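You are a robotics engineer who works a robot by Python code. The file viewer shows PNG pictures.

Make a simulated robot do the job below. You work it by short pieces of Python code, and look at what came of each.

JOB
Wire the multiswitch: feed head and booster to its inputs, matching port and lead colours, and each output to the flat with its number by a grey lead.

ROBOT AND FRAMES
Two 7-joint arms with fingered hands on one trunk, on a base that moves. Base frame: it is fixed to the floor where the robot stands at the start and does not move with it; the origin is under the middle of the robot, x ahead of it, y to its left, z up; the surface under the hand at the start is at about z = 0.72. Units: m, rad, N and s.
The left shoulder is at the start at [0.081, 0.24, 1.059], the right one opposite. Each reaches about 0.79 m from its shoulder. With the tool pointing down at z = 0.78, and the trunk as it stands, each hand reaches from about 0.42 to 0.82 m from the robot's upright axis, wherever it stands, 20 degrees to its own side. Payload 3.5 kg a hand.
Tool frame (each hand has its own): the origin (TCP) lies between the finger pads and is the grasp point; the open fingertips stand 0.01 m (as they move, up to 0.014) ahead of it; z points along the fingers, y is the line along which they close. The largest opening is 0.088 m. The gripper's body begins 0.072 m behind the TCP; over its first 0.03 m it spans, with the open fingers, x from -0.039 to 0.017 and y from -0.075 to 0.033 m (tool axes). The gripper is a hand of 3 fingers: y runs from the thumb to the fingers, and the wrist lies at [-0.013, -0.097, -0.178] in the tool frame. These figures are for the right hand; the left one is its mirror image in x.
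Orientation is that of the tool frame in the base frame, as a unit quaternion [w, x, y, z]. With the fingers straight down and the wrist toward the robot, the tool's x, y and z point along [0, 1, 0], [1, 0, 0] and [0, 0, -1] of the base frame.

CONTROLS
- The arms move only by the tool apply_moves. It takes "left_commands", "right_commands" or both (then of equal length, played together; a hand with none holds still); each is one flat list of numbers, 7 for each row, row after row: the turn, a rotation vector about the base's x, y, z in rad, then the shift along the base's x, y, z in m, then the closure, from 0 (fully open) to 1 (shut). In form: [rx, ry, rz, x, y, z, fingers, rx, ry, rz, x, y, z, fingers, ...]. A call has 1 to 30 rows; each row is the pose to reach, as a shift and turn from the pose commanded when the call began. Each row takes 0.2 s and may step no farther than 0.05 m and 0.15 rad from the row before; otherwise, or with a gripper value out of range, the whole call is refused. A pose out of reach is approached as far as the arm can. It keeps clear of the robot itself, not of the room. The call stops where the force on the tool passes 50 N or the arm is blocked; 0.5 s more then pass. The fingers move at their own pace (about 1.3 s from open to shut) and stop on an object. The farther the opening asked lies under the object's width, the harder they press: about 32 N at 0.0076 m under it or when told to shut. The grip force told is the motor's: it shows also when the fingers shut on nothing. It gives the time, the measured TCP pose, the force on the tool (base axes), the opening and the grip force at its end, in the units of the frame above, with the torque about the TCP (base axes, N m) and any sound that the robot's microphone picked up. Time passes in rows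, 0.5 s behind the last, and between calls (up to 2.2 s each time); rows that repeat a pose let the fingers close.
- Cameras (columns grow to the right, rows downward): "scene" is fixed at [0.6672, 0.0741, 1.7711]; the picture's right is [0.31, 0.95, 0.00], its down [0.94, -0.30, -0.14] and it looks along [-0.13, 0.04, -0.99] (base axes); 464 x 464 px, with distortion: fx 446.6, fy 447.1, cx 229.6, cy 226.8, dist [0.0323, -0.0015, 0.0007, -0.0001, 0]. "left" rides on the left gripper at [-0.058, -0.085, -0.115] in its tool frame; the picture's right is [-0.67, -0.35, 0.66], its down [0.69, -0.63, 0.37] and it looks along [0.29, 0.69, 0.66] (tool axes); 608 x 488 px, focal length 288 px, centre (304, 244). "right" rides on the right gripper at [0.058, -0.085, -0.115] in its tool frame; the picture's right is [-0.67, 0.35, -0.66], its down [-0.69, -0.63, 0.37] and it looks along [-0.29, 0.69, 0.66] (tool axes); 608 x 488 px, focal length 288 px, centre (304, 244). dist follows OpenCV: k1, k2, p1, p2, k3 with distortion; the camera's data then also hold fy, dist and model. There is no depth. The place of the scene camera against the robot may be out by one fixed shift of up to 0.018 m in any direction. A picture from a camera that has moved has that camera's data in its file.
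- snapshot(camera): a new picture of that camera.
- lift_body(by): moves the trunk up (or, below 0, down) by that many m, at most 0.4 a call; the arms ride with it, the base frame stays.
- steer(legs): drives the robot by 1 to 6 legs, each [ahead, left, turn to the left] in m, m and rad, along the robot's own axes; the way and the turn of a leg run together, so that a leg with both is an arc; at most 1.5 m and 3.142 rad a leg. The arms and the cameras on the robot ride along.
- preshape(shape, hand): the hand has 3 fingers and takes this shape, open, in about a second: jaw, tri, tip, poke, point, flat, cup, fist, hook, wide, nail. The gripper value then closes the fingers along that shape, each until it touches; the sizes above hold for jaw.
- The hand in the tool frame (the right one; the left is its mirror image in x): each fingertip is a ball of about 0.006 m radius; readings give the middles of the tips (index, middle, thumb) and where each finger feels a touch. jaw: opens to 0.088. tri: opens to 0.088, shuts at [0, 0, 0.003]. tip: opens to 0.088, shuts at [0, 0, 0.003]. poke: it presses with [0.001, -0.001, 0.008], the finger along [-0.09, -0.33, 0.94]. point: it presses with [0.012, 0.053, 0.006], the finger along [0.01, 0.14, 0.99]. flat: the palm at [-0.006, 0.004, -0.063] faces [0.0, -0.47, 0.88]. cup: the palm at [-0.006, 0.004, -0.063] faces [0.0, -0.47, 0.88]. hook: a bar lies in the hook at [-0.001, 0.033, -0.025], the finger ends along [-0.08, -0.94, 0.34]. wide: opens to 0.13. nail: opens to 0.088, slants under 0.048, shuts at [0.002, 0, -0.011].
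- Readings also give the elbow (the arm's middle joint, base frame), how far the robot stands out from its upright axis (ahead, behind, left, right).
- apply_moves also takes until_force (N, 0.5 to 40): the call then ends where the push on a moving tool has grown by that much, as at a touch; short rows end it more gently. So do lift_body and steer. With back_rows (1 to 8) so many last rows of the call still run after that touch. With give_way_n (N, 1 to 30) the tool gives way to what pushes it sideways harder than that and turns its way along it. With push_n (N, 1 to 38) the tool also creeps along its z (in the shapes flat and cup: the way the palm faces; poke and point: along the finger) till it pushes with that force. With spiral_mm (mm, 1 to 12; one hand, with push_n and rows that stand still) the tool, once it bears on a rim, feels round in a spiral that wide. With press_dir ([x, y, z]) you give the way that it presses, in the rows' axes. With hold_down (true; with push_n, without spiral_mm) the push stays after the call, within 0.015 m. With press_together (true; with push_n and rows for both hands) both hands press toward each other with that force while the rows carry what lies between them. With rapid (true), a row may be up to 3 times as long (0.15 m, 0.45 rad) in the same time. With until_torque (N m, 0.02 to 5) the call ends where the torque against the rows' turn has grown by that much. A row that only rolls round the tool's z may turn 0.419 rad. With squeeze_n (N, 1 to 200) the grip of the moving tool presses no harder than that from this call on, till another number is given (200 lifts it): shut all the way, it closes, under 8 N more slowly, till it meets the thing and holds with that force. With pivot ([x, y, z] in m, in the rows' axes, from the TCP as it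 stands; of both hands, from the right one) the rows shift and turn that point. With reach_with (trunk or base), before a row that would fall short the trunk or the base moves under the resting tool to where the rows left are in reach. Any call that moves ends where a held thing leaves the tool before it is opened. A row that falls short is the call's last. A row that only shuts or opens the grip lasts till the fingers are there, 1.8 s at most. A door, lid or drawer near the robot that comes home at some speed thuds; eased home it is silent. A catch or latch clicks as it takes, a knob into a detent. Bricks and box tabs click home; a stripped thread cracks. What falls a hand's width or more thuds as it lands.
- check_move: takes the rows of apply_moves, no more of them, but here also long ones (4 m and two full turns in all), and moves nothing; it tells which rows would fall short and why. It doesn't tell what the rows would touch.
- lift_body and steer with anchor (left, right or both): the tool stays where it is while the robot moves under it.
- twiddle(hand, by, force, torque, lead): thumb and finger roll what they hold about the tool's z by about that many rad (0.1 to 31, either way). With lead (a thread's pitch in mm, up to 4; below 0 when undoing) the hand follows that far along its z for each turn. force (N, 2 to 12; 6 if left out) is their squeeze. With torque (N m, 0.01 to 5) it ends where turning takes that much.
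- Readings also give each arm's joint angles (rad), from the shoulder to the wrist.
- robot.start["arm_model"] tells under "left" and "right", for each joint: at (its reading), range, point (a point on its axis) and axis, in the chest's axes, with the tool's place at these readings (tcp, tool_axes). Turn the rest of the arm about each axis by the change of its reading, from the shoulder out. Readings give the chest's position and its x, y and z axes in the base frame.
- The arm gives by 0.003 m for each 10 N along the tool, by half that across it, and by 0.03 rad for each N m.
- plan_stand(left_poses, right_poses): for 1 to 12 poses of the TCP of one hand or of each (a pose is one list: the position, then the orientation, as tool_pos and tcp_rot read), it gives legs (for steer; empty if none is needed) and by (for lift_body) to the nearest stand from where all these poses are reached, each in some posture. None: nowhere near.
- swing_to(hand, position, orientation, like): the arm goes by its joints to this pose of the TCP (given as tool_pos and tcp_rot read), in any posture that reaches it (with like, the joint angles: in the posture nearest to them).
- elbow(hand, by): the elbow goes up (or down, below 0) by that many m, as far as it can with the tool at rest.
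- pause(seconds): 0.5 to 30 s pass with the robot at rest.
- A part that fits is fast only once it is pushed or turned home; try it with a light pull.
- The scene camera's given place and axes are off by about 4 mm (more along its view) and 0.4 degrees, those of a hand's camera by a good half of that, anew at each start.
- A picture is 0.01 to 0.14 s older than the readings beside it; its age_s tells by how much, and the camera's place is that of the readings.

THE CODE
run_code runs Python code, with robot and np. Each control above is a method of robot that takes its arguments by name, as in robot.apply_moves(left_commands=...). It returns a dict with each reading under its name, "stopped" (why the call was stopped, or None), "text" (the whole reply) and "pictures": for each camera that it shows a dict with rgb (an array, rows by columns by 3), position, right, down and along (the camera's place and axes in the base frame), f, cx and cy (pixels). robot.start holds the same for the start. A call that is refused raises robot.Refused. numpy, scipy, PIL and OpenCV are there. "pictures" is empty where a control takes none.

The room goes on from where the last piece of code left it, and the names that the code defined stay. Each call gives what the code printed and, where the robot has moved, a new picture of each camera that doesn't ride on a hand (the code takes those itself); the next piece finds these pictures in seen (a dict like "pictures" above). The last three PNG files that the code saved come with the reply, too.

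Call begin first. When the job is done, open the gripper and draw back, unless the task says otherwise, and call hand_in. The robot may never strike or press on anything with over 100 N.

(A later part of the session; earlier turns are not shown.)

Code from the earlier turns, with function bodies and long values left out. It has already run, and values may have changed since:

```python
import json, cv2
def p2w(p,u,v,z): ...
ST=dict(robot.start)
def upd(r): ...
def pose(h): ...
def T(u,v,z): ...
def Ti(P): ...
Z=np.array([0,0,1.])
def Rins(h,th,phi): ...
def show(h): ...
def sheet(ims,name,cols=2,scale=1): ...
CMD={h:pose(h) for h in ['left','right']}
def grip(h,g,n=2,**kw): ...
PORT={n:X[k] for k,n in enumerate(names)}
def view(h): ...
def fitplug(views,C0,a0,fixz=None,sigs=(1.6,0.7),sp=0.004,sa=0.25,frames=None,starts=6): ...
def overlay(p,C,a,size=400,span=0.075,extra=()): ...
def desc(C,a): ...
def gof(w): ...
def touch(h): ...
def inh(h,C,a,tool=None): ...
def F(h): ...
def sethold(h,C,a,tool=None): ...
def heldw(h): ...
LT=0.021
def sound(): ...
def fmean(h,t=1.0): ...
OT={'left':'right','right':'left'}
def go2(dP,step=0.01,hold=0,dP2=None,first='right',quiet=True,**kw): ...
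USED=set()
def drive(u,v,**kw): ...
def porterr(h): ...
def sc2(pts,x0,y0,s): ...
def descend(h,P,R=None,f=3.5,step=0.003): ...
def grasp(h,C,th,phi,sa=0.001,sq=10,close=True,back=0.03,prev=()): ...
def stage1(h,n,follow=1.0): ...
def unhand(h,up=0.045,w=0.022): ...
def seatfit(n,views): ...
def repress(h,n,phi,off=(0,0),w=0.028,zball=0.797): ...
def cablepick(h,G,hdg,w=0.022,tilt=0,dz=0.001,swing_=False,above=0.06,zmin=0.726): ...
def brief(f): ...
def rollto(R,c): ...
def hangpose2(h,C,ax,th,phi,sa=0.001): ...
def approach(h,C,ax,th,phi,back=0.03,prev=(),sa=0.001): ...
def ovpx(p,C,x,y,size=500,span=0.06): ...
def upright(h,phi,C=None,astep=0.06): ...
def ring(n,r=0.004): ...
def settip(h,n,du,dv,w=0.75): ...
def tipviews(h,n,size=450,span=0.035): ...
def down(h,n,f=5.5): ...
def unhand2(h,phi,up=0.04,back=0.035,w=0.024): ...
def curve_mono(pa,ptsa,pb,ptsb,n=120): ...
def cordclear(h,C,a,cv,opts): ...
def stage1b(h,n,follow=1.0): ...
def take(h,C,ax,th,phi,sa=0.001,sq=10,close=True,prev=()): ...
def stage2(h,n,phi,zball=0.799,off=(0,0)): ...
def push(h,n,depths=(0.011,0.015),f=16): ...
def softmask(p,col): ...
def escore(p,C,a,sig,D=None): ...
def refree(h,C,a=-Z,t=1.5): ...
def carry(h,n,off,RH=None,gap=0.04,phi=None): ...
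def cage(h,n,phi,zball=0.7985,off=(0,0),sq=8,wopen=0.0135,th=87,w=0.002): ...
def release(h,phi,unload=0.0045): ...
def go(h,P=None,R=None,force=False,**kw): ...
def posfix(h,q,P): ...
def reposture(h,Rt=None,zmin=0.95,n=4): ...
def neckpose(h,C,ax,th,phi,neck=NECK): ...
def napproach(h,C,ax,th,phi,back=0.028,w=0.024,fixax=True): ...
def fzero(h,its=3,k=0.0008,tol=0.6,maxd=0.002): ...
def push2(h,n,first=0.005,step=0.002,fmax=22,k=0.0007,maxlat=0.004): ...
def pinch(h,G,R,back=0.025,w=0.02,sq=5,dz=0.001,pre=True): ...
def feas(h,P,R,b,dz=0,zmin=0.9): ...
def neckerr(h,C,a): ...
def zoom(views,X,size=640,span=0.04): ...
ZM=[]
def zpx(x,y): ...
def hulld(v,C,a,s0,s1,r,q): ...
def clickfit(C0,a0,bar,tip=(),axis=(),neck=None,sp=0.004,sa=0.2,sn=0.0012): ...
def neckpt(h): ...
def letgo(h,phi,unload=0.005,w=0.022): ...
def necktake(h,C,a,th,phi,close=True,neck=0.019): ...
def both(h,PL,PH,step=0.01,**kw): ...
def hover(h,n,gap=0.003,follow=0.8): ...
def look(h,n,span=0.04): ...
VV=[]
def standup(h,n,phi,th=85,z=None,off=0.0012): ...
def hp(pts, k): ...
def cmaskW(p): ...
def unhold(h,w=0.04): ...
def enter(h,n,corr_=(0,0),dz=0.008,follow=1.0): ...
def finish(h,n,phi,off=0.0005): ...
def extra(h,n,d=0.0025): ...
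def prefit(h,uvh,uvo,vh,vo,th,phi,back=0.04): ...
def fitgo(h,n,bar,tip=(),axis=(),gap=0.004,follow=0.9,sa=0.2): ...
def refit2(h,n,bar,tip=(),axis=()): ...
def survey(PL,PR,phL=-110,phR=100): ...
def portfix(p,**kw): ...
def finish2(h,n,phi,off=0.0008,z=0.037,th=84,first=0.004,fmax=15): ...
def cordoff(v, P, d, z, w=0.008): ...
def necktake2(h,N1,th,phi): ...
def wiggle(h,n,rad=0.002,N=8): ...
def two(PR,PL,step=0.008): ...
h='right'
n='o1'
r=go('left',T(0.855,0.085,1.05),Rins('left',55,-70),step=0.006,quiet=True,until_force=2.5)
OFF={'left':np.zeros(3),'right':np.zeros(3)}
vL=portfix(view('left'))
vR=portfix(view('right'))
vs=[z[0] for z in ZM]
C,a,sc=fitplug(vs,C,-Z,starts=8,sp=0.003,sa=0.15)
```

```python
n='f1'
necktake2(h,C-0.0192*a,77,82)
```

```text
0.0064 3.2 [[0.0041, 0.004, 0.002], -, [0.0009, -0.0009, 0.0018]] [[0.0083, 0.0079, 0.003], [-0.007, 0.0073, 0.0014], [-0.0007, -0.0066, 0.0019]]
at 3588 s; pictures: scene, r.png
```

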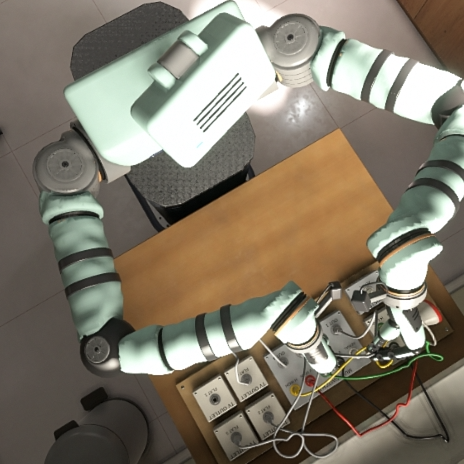

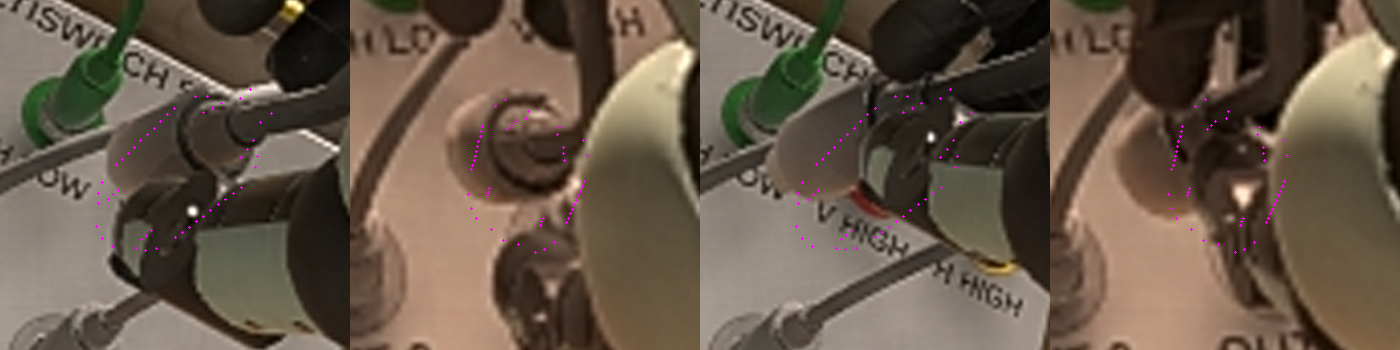

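```python
N=neckpt(h); print(Ti(pose('left')[0]-N))
r=go('left',N+T(0.025,0.09,0.112),Rins('left',55,-70),step=0.004,quiet=True,until_force=2.5); print(r['stopped'],F('left'),F('right'),touch(h),ST['right_finger_force'])
VV[:]=[portfix(view(h)),portfix(view(OT[h]))]
zoom(VV,neckpt(h)-0.018*Z,span=0.06); sheet(VV,'r.png',2)
```

```text
[0.0183 0.0515 0.1269]
None [-0.2  0.2 -0.2] [ 0.9 -0.4  0.3] [[0.0041, 0.0044, 0.0024], [-0.0043, 0.0023, 0.0075], [0.0011, -0.0009, 0.0017]] 5.8
at 3592 s; pictures: scene, z.png, r.png
```

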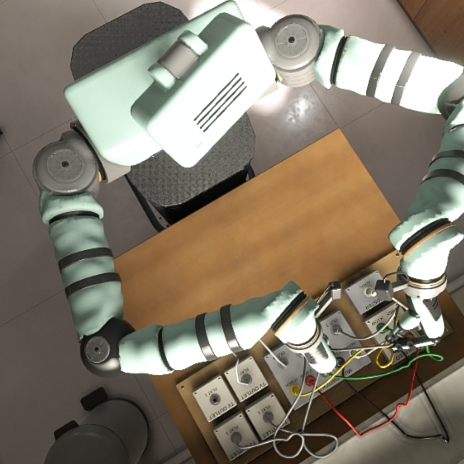

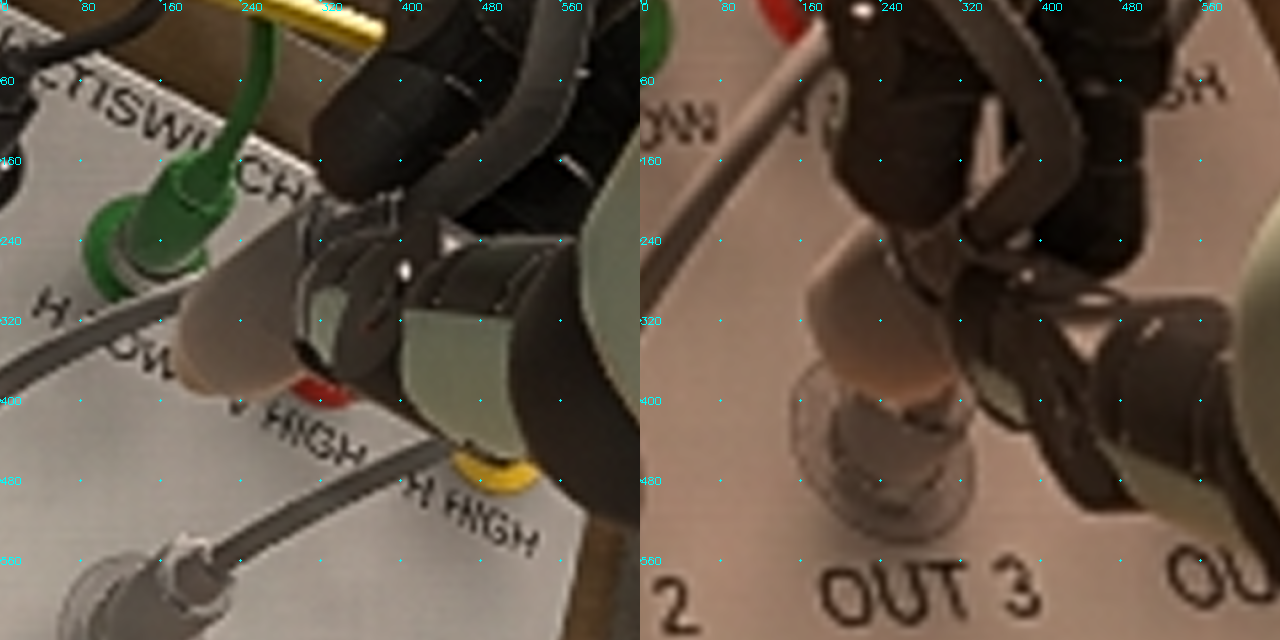

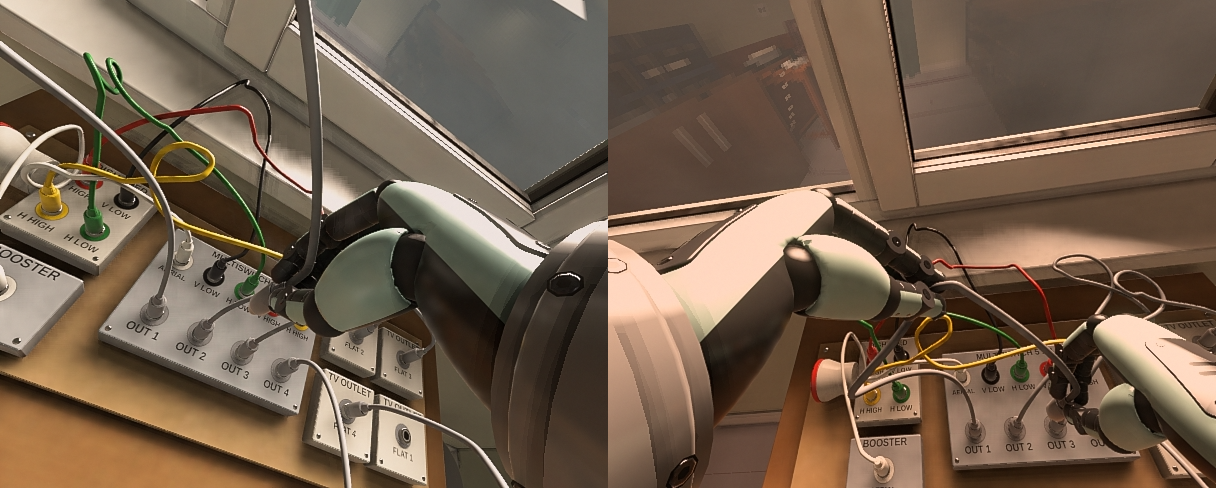

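```python
for PN,PH in [((0.858,-0.08,0.912),(0.88,0.01,1.022)),((0.862,-0.165,0.885),(0.884,-0.075,0.992))]:
    r=both(h,T(*PN),T(*PH),step=0.008,until_force=2.5); print(r['stopped'],F('left'),F('right'),touch(h))
    if r['stopped']: break
sheet([view('right'),view('left')],'r.png',2); show('left'); show('right')
```

```text
None [ 0.  -0.7 -0.2] [0.1 0.2 0.8] [[0.0043, 0.0023, 0.0042], [-0.0047, 0.0037, 0.0088], [0.0015, -0.0017, 0.0027]]
None [ 0.1 -0.6  0.2] [ 0.1  0.4 -0.3] [[0.0037, 0.0032, 0.0041], -, [0.0016, -0.0023, 0.0031]]
left T [ 0.8842 -0.075   0.9915] F [ 0.1 -0.6  0.2] w 0.0 gf 5.3 q [ 2.05  0.56 -1.15  1.36  1.46 -1.52  2.31] el [0.64 0.26 1.07] stop None
right T [ 0.8623 -0.1668  0.8871] F [ 0.1  0.4 -0.3] w 0.0018 gf 0.4 q [ 1.58  1.18 -0.95  1.78  1.57 -1.51  1.64] el [ 0.57 -0.42  1.01] stop None
at 3602 s; pictures: scene, r.png
```

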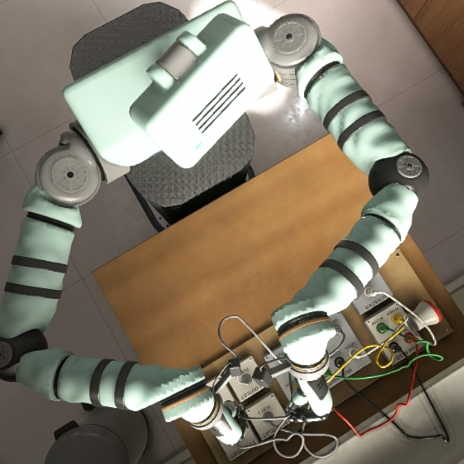

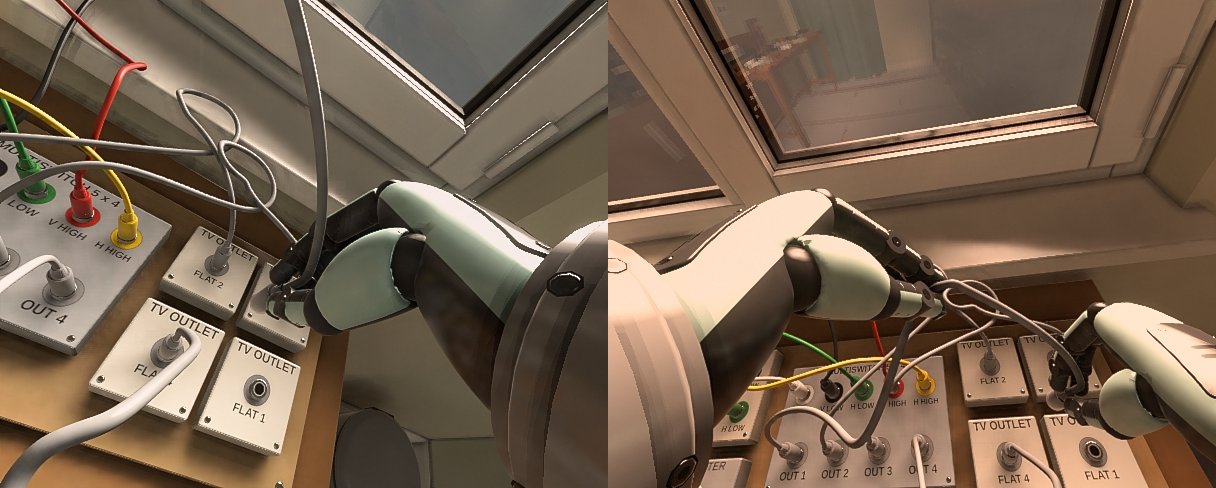

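```python
for PN,PH in [(PORT[n]+T(0.004,0,0.09),T(0.874,-0.118,0.958)),(PORT[n]+0.056*Z,T(0.871,-0.119,0.925))]:
    r=both(h,PN,PH,step=0.006,until_force=2.5); print(r['stopped'],F('left'),F('right'),touch(h))
    if r['stopped']: break
upd(robot.pause(seconds=1.5))
VV[:]=[portfix(view(h)),portfix(view(OT[h]))]
zoom(VV,neckpt(h)-0.022*Z,span=0.05); print(np.round(Ti(neckpt(h)-PORT[n])*1000,1),[v.get('nfix') for v in VV],ST['right_finger_force']); sheet(VV,'r.png',2)
```

```text
None [ 0.   0.6 -0.4] [ 0.1 -0.1 -0.3] [[0.004, 0.0032, 0.0039], -, [0.0008, -0.0022, 0.0026]]
None [-0.5 -0.2 -0.4] [0.1 0.4 0.5] [[0.0037, 0.0031, 0.0038], -, [0.0004, -0.0024, 0.003]]
[-0.3  0.5 56.1] [None, 1] 0.0
at 3608 s; pictures: scene, z.png, r.png
```

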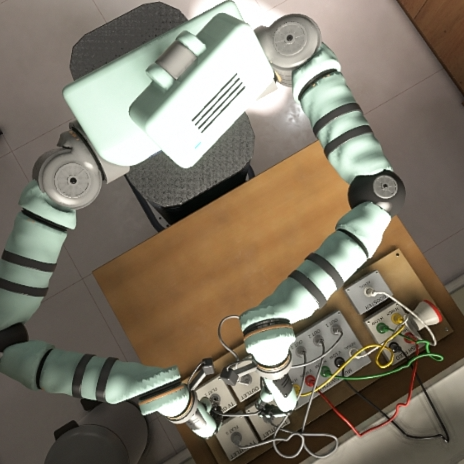

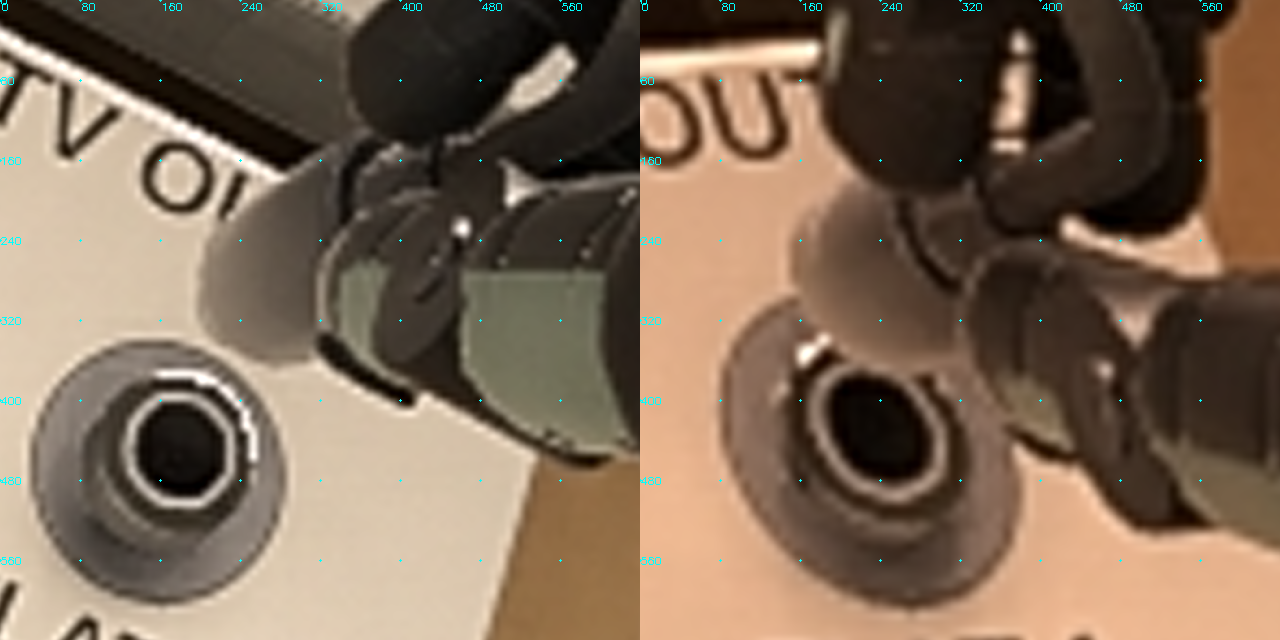

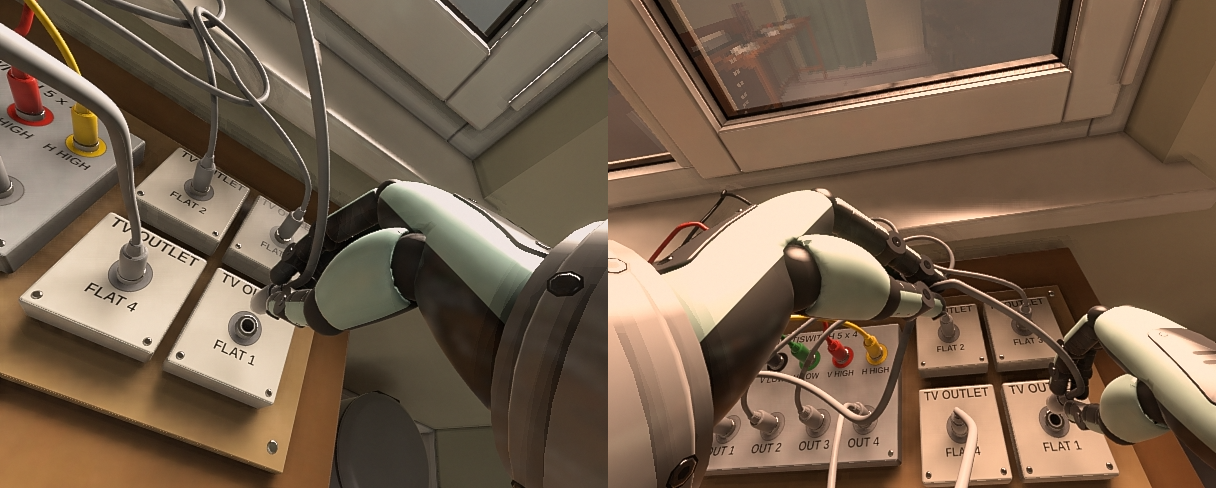

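```python
for k,(x,y) in enumerate([(181,448),(878,432)]):
    j,p=zpx(x,y); d=PORT[n]-p2w(VV[k],*p,PORT[n][2]); print(np.round(Ti(d)*1000,1))
    if VV[k].get('nfix') is None: OFF[VV[k]['hand']]=d
    VV[k]['position']=np.array(VV[k]['position'])+d
bar=[(355,140),(300,170),(250,200),(212,240),(198,285),(208,325),(240,355),(280,365),(315,355),(865,183),(825,200),(795,240),(795,280),(820,325),(865,357),(915,367),(955,358)]
C3,a3=clickfit(neckpt(h)-0.02*Z,-Z,bar,sa=0.3,sp=0.004,neck=neckpt(h)+T(0.001,0.002,-0.001),sn=0.002)
print(inh(h,C3,a3),np.round(Ti(C3-0.018*a3-neckpt(h))*1000,1),np.round(Ti(C3+LT*a3-PORT[n])*1000,1))
sheet([overlay(v,C3,a3,560,0.05) for v in VV],'r.png',2)
```

```text
[-0.6  0.3  0. ]
[ 0.2 -0.1  0. ]
C [ 0.8506 -0.2072  0.799 ] head 13.9 pitch -78.4 rms 1.22 tip sd [0.8 0.4 0.8]
inhand c [-2.   3.  21.2] th 81.4 yaw 10.8 [-0.   0.8 -0.5] [ 7.3  3.3 17.4]
at 3608 s; pictures: r.png
```

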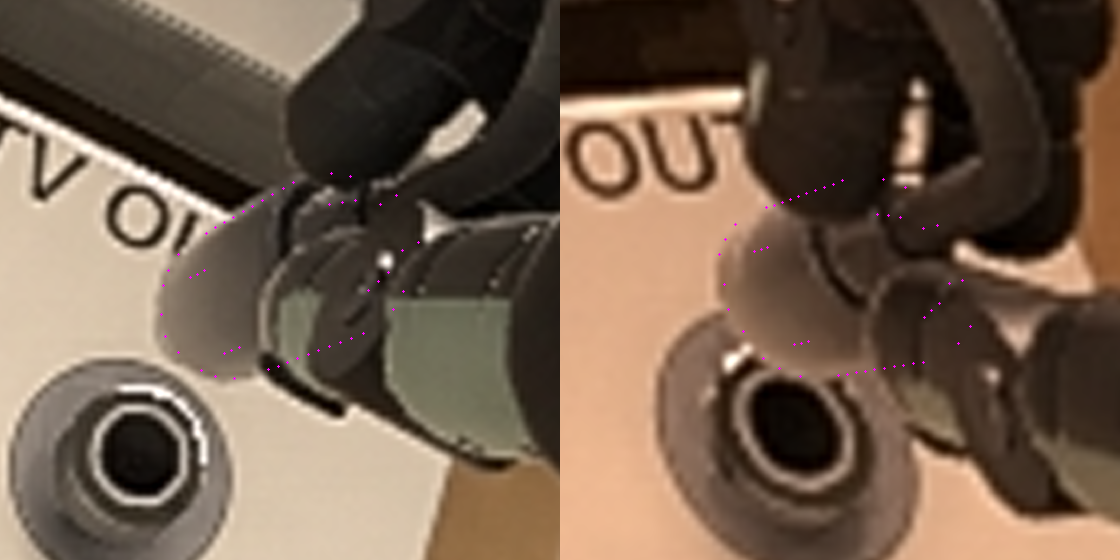

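```python
r=go('left',T(0.905,-0.125,0.922),Rins('left',53,-78),step=0.004,quiet=True,until_force=2.5); print(r['stopped'],F('left'),F('right'),touch(h),ST['right_finger_force'])
upd(robot.pause(seconds=1.5))
VV[:]=[portfix(view(h)),portfix(view(OT[h]))]
zoom(VV,neckpt(h)-0.022*Z,span=0.05); print(np.round(Ti(neckpt(h)-PORT[n])*1000,1),[v.get('nfix') for v in VV])
```

```text
None [-1.   0.4 -0.5] [ 0.1  0.1 -0.6] [[0.0038, 0.0023, 0.0038], [-0.0039, 0.0041, 0.008], [0.0014, -0.003, 0.0033]] 0.5
[-0.2  1.3 57.6] [None, None]
at 3612 s; pictures: scene, z.png
```

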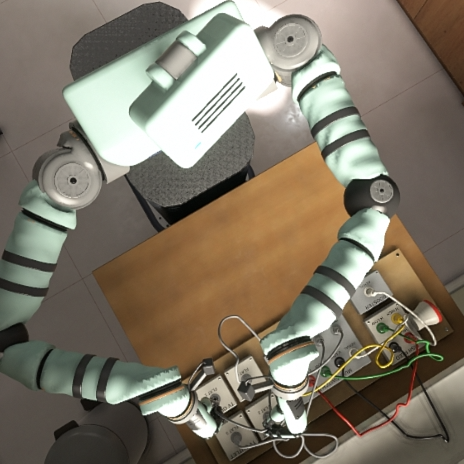

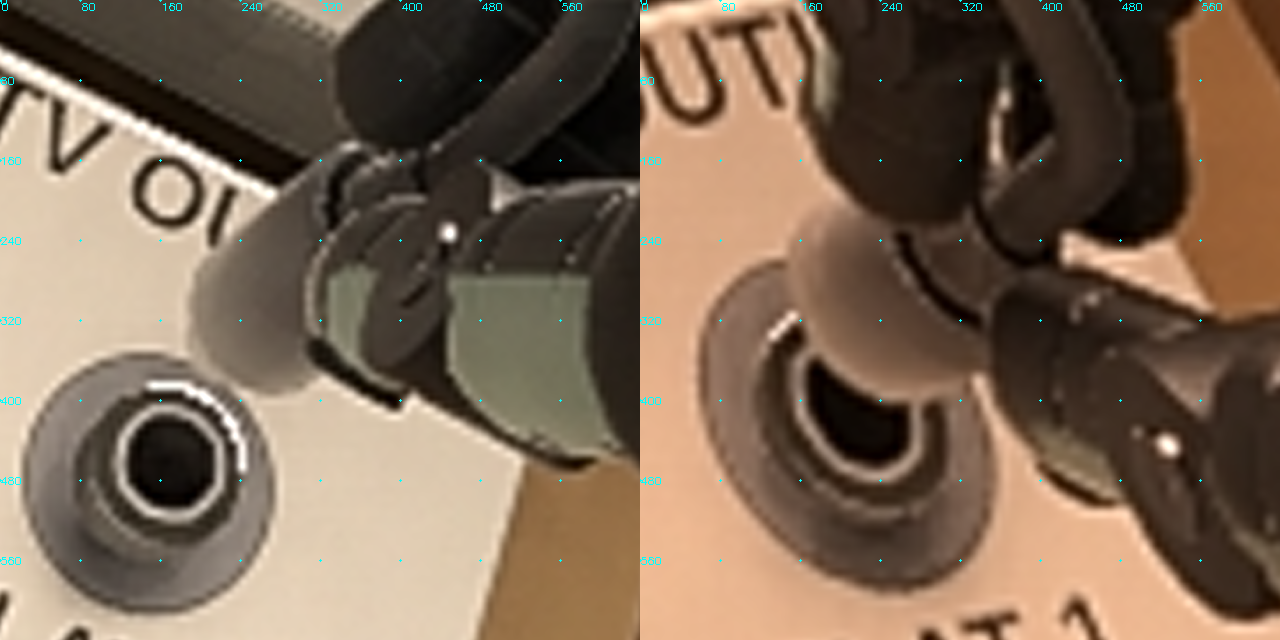

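```python
for k,(x,y) in enumerate([(171,462),(864,403)]):
    j,p=zpx(x,y); d=PORT[n]-p2w(VV[k],*p,PORT[n][2]); print(np.round(Ti(d)*1000,1))
    OFF[VV[k]['hand']]=OFF[VV[k]['hand']]+d
    VV[k]['position']=np.array(VV[k]['position'])+d
bar=[(335,148),(290,182),(245,220),(205,265),(188,310),(197,355),(230,387),(275,395),(312,375),(845,205),(805,220),(788,260),(797,310),(830,358),(880,388),(930,393),(975,375)]
C3,a3=clickfit(neckpt(h)-0.02*Z,-Z,bar,sa=0.3,sp=0.004,neck=neckpt(h)+T(0.001,0.002,-0.001),sn=0.002)
print(inh(h,C3,a3),np.round(Ti(C3-0.018*a3-neckpt(h))*1000,1),np.round(Ti(C3+LT*a3-PORT[n])*1000,1))
sethold(h,C3,a3); hover(h,n,0.004,follow=1.0)
C,a=heldw(h); sheet([overlay(v,C,a,400,0.05) for v in VV],'r.png',2); print(np.round(Ti(neckpt(h)-PORT[n])*1000,1))
```

```text
[ 0.2 -0.4  0. ]
[ 0.2 -0.1  0. ]
C [ 0.8503 -0.2067  0.7984] head 16.3 pitch -85.5 rms 1.39 tip sd [0.6 0.4 0.7]
inhand c [-2.8  2.6 23.2] th 78.9 yaw 4.2 [ 1.8  1.  -2.3] [ 4.5  3.1 16.4]
(array([-1. , -0.2,  3.1]), 4.5) [ 0.2 -0.4 -0.5] [ 0.3 -0.2  1.2] [[0.0042, 0.0038, 0.0031], [-0.0035, 0.0035, 0.009], [0.0015, -0.0025, 0.0042]]
[-5.7 -2.  44.3]
at 3614 s; pictures: scene, z.png, r.png
```

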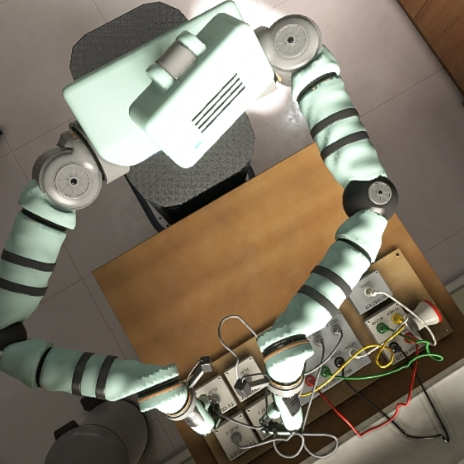

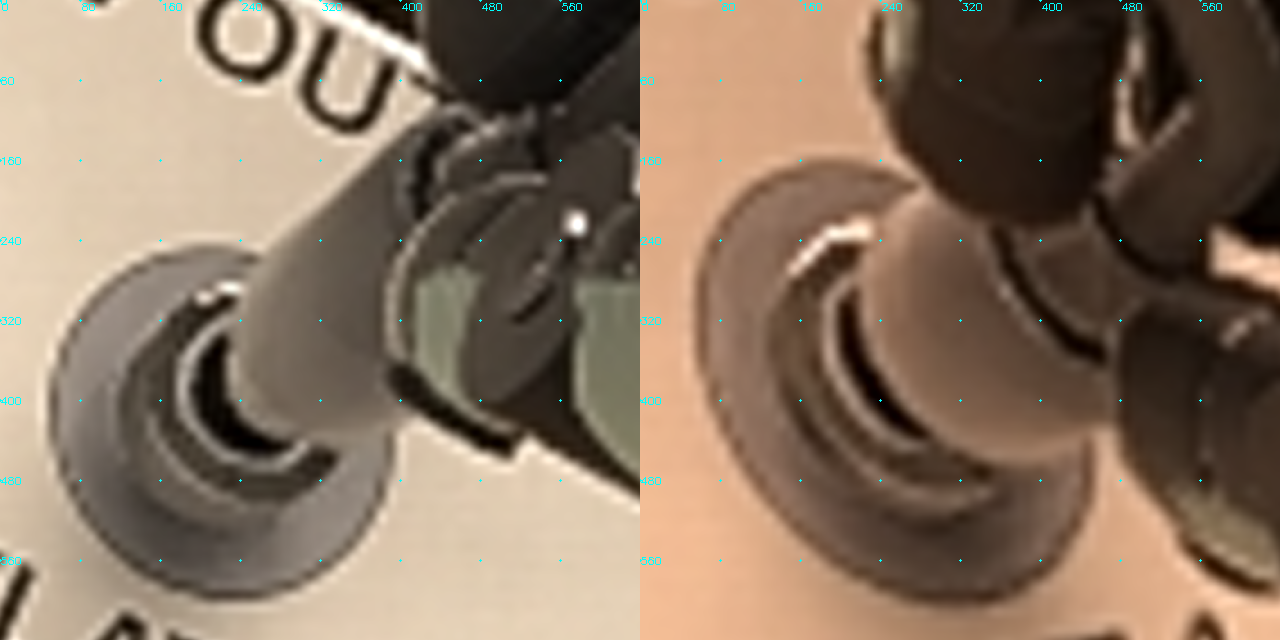

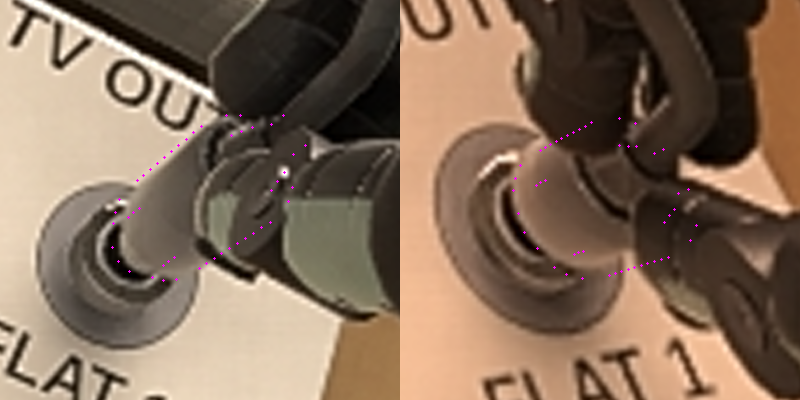

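```python
for k,(pt,hole) in enumerate([((287,381),(252,395)),((928,360),(903,372))]):
    j,p=zpx(*pt); j,p0=zpx(*hole)
    print(k,np.round(Ti(p2w(VV[k],*p0,PORT[n][2])-PORT[n])*1000,1),[list(np.round(Ti(p2w(VV[k],*p,PORT[n][2]+z)-p2w(VV[k],*p0,PORT[n][2]))*1000,1)) for z in (0,0.002,0.004)])
```

```text
0 [-1.1 -0.1  0. ] [[np.float64(2.0), np.float64(-1.8), np.float64(0.0)], [np.float64(1.0), np.float64(-1.4), np.float64(2.0)], [np.float64(-0.0), np.float64(-0.9), np.float64(4.0)]]
1 [-0.6  1.4  0. ] [[np.float64(0.3), np.float64(-1.8), np.float64(0.0)], [np.float64(0.1), np.float64(-1.2), np.float64(2.0)], [np.float64(-0.2), np.float64(-0.6), np.float64(4.0)]]
at 3614 s; pictures: none, as the robot has not moved
```

```python
go2(T(0.0,0.0007,-0.003),step=0.0007,first=h,hold=3); print(np.round(Ti(neckpt(h)-PORT[n])*1000,1),np.round(Ti(fmean(h,0.6)),1),touch(h))
look(h,n)
```

```text
[-4.1 -2.1 42. ] [ 0.3 -0.4 -0.1] [[0.0037, 0.0039, 0.0025], [-0.0043, 0.0039, 0.0098], [0.0002, -0.002, 0.0041]]
at 3616 s; pictures: scene, z.png
```

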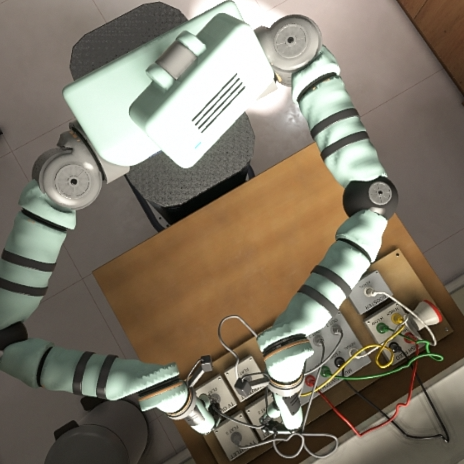

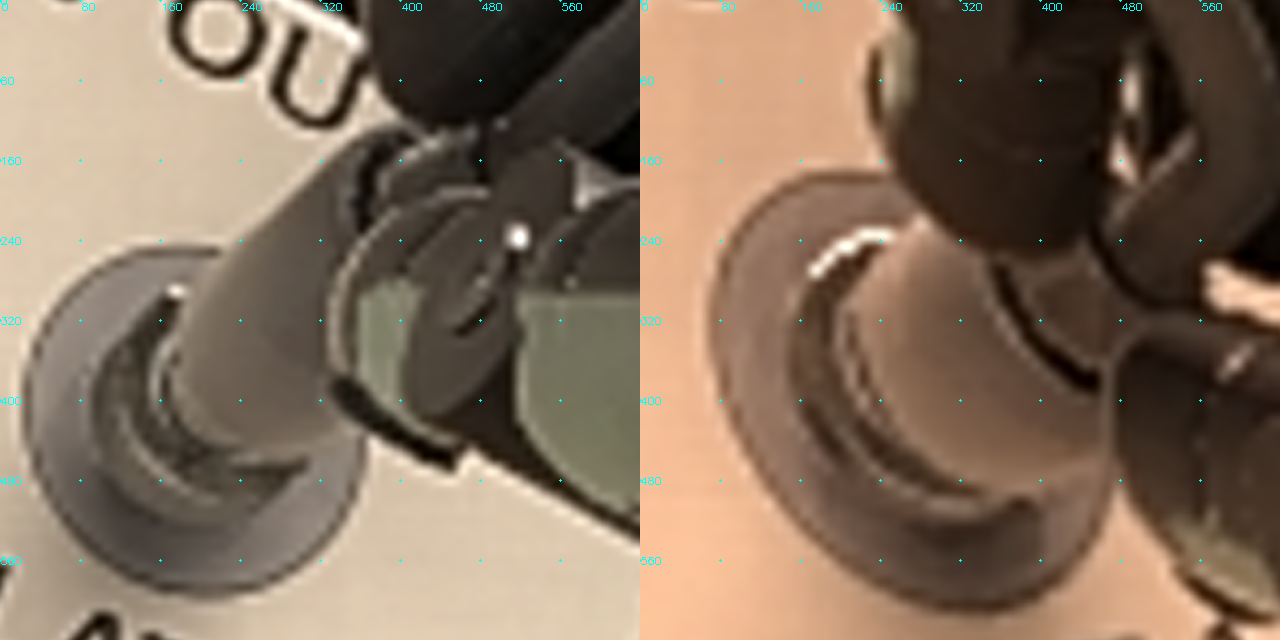

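```python
go2(T(0.0007,-0.0002,-0.0005),step=0.0007,first=h,hold=1)
go2(T(0.0003,0,-0.0035),step=0.0007,first=h,hold=2); print(np.round(Ti(neckpt(h)-PORT[n])*1000,1),np.round(Ti(fmean(h,0.6)),1),touch(h))
look(h,n)
```

```text
[-4.9 -3.1 37.9] [0.3 0.3 1.7] [[0.0044, 0.0032, 0.0028], [-0.0056, 0.0025, 0.0089], [0.0005, -0.0022, 0.0032]]
at 3619 s; pictures: scene, z.png
```

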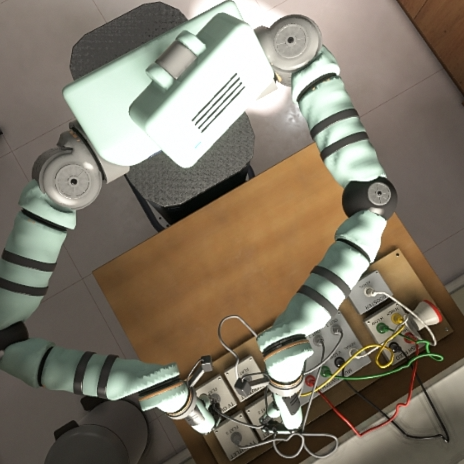

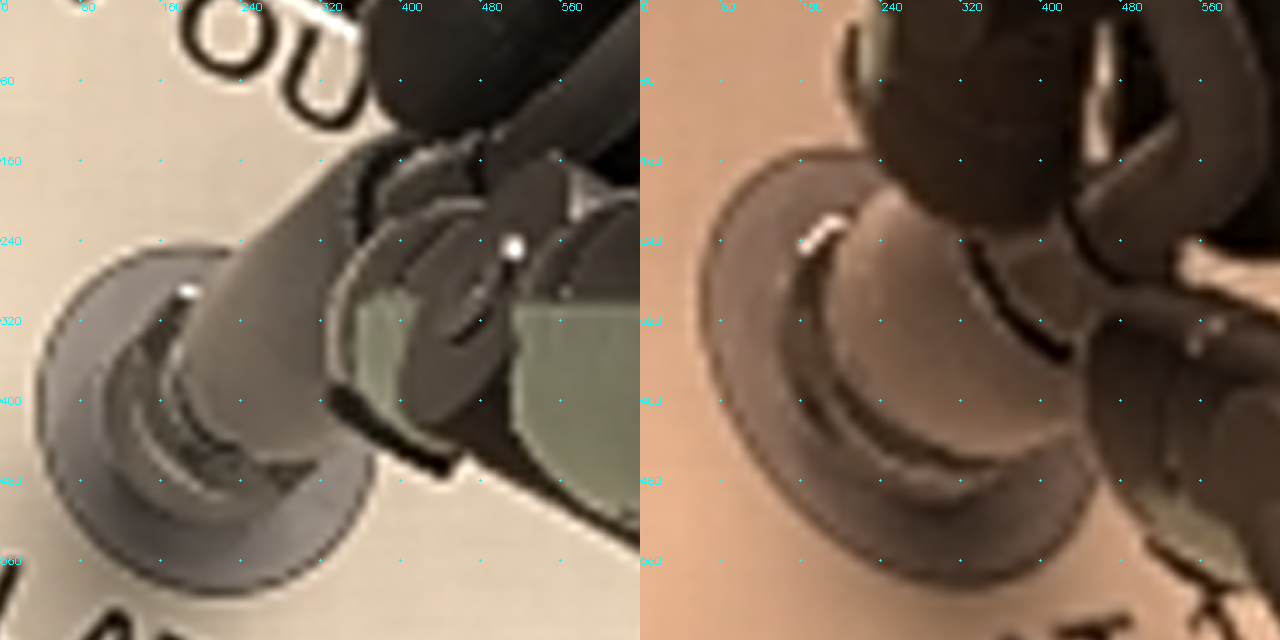

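```python
ok=finish2(h,n,82,off=0.0,z=0.0378,th=82,fmax=14)
```

```text
neck [-5.1 -3.1 37.9]
neck [ 0.2 -0.4 38.4] [ 0.3 -1.5  0.3] [[0.0047, 0.003, 0.0024], -, [0.0011, -0.0021, 0.0046]] 0.9
z 0.7995 [ 0.7 -0.6  4.5] [] None [[0.004, 0.0033, 0.0026], [-0.0052, 0.0027, 0.0079], [0.0004, -0.0024, 0.0052]]
z 0.7983 [ 0.9 -1.1  7.2] [] None [[0.0039, 0.0031, 0.0026], [-0.0048, 0.003, 0.0088], [-0.0005, -0.0036, 0.0042]]
z 0.7986 [ 0.5 -1.3  9.3] [] None [[0.0039, 0.0035, 0.0031], [-0.0047, 0.0038, 0.0085], [-0.0001, -0.0036, 0.0038]]
z 0.7957 [ 0.7 -1.4 10.7] [] None [[0.0036, 0.0022, 0.0031], [-0.0044, 0.0017, 0.0065], [-0.0005, -0.0037, 0.0054]]
z 0.7942 [ 0.1 -1.3  9.3] ['heard: snap'] None [[0.0046, 0.0026, 0.0026], [-0.0052, 0.0023, 0.0073], [0.0002, -0.0035, 0.0048]]
True [ 0.4  0.7 30.7]
at 3628 s; pictures: scene, z.png
```

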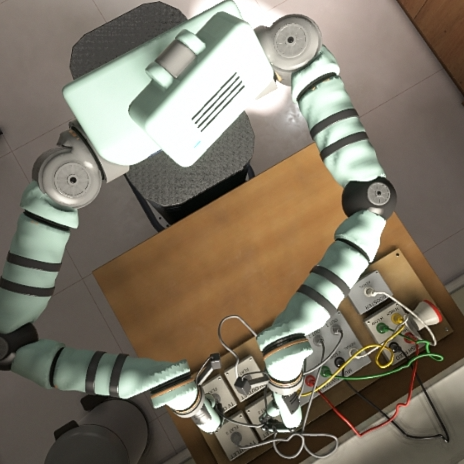

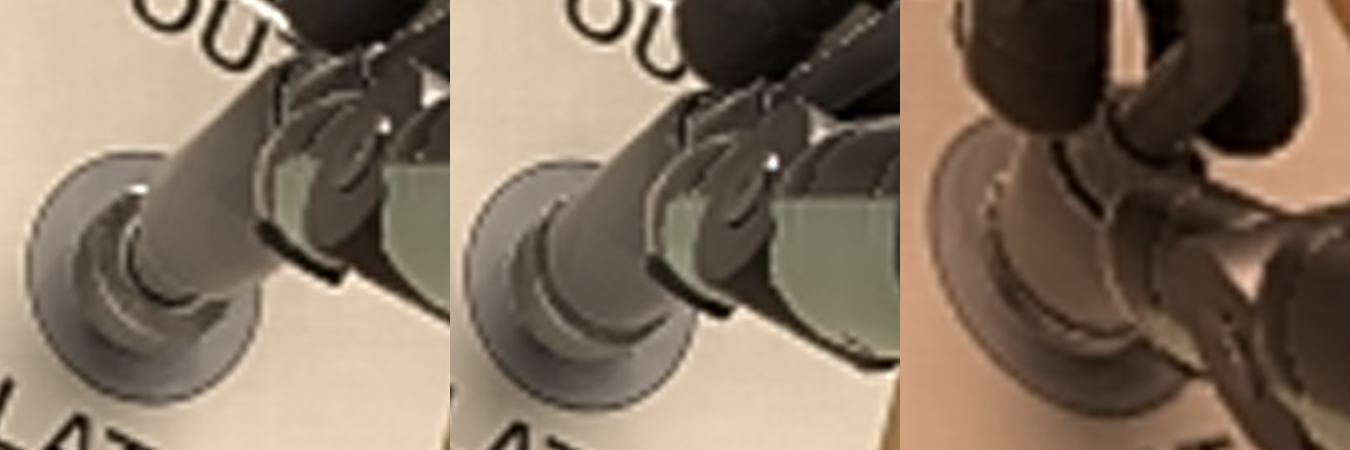

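```python
extra(h,n); letgo(h,82,unload=0.007)
go('right',T(0.83,-0.28,0.87),Rins('right',74,82),step=0.012,quiet=True)
go('right',T(0.78,-0.27,0.93),Rins('right',70,82),step=0.015,quiet=True)
OFF={'left':np.zeros(3),'right':np.zeros(3)}
print(Ti(pose('left')[0]),F('left'))
sheet([view('right'),view('left')],'r.png',2)
```

```text
extra [-0.1 -2.1 11.4] [-0.3 -1.1 29.2] []
letgo None [-0.3 -1.   0.6] [ 0.6 -1.3  0.5] None []
[ 0.9007 -0.1285  0.8976] [ 0.4 -0.5 -0.1]
at 3638 s; pictures: scene, r.png
```

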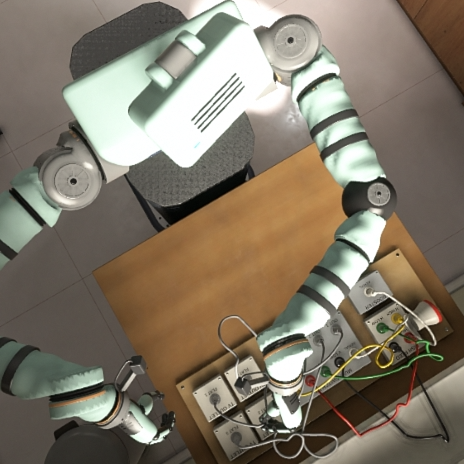

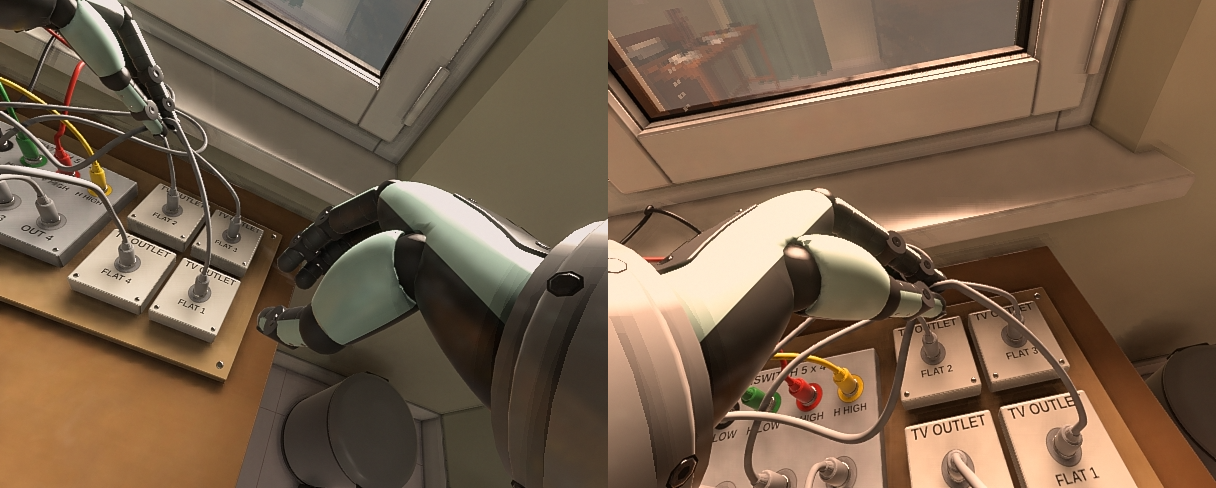

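```python
grip('left',gof(0.04),n=4); v1=view('right')
Rl=CMD['left'][1]
r=go('left',CMD['left'][0]-0.03*Rl[:,2]+0.01*Z,step=0.003,until_force=2.0,quiet=True); print(F('left'),r['stopped'])
v2=view('right')
r=go('left',CMD['left'][0]+T(-0.01,0.02,0.06),step=0.005,until_force=2.0,quiet=True); print(F('left'),r['stopped'],sound())
sheet([v1,v2,view('left'),view('right')],'r.png',2)
```

```text
[-0.5 -0.6 -0.5] None
[ 0.3  0.  -0.3] None []
at 3646 s; pictures: scene, r.png
```

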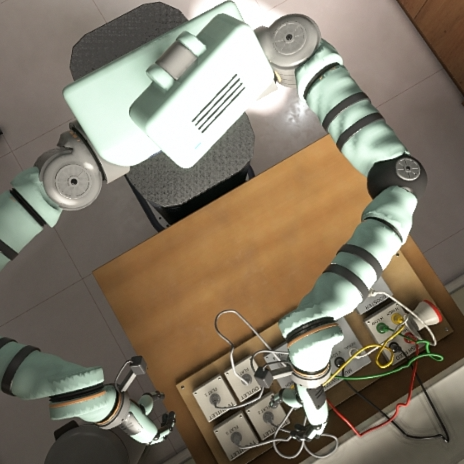

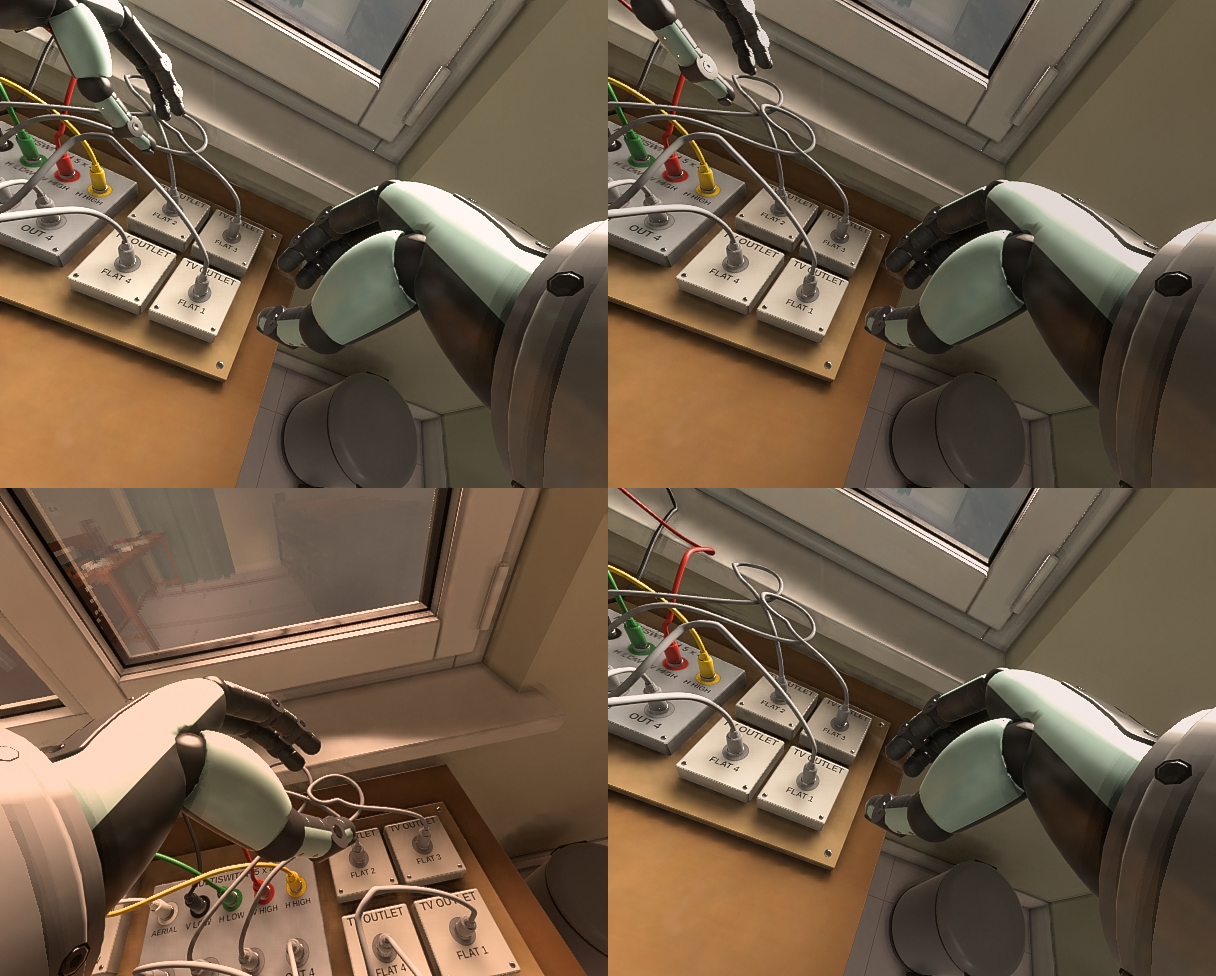

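```python
go('left',T(0.86,0.0,1.02),Rins('left',60,-80),step=0.02,quiet=True)
go('left',T(0.76,0.10,0.94),Rins('left',66,-80),step=0.02,quiet=True)
V={}
V['a']=view('left')
go('left',T(0.75,0.12,0.86),Rins('left',62,-75),step=0.015,quiet=True,until_force=3); V['b']=view('left')
go('left',T(0.74,0.26,0.86),Rins('left',62,-85),step=0.015,quiet=True,until_force=3); V['c']=view('left')
go('right',T(0.77,-0.29,0.85),Rins('right',66,76),step=0.015,quiet=True,until_force=3); V['d']=view('right')
sheet([V[k] for k in 'abcd'],'r.png',2)
```

```text
at 3667 s; pictures: scene, r.png
```

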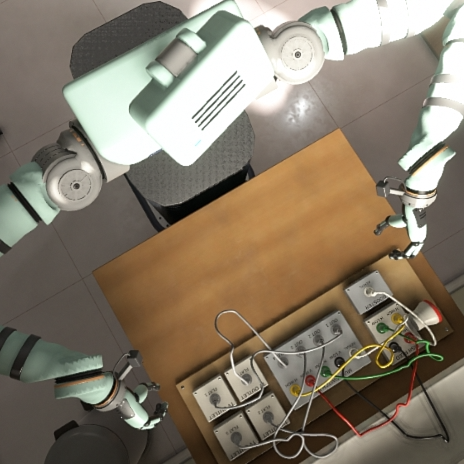

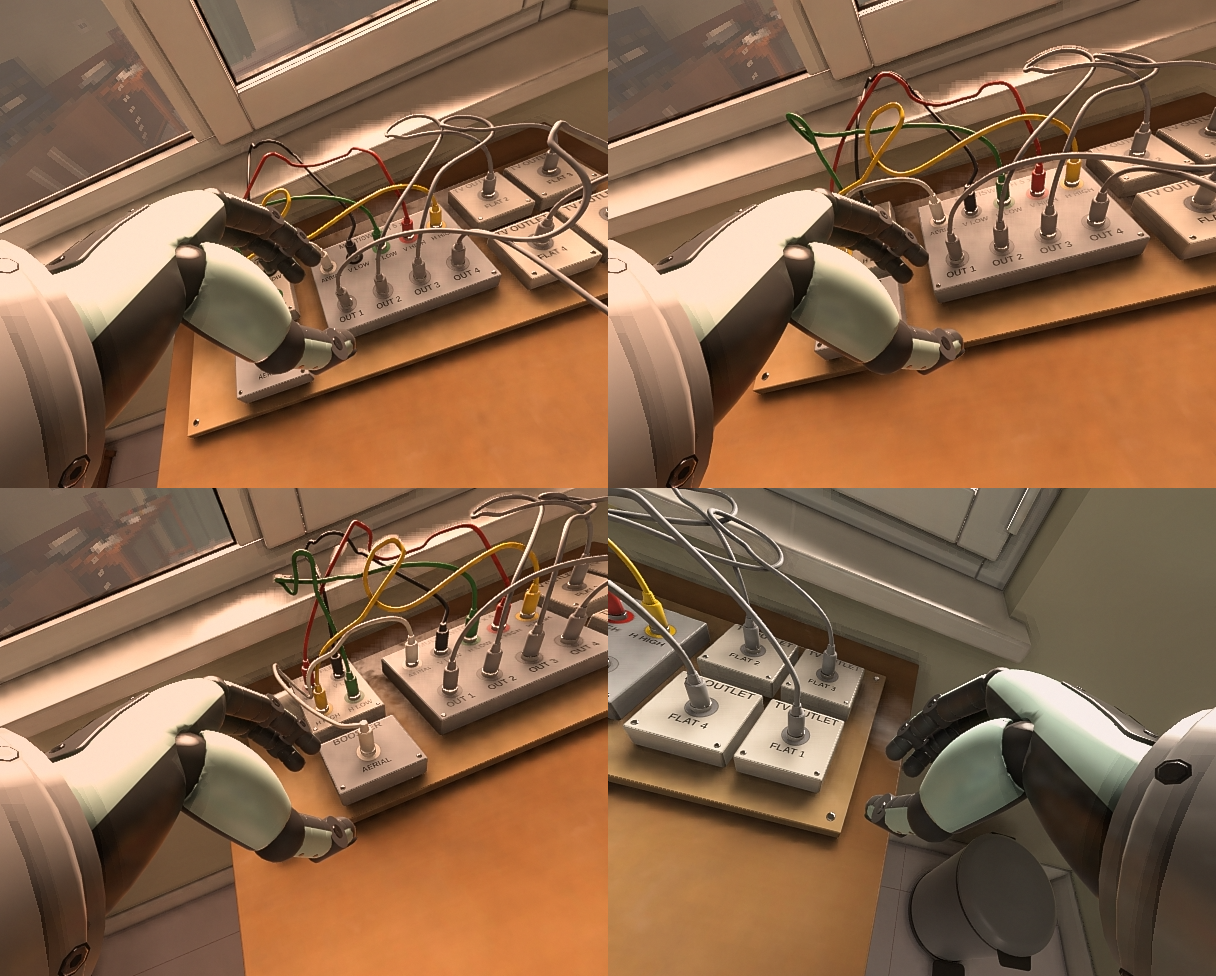

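```python
sel={'aer':'c','vl':'c','hl':'b','vh':'b','hh':'b','o1':'b','o2':'b','o3':'b','o4':'b','boo':'c','dvl':'c','dvh':'c','dhl':'c','dhh':'c','f1':'d','f2':'d','f3':'d','f4':'d'}
ims=[]
for n_,k in sel.items():
    im=overlay(V[k],PORT[n_]+0.010*Z,None,240,0.05).copy(); cv2.putText(im,n_,(4,16),0,0.6,(0,255,255),2); ims.append(im)
sheet(ims,'r.png',6); print(sorted(USED),len(USED))
```

```text
['aer', 'boo', 'dhh', 'dhl', 'dvh', 'dvl', 'f1', 'f2', 'f3', 'f4', 'hh', 'hl', 'o1', 'o2', 'o3', 'o4', 'vh', 'vl'] 18
at 3667 s; pictures: r.png
```

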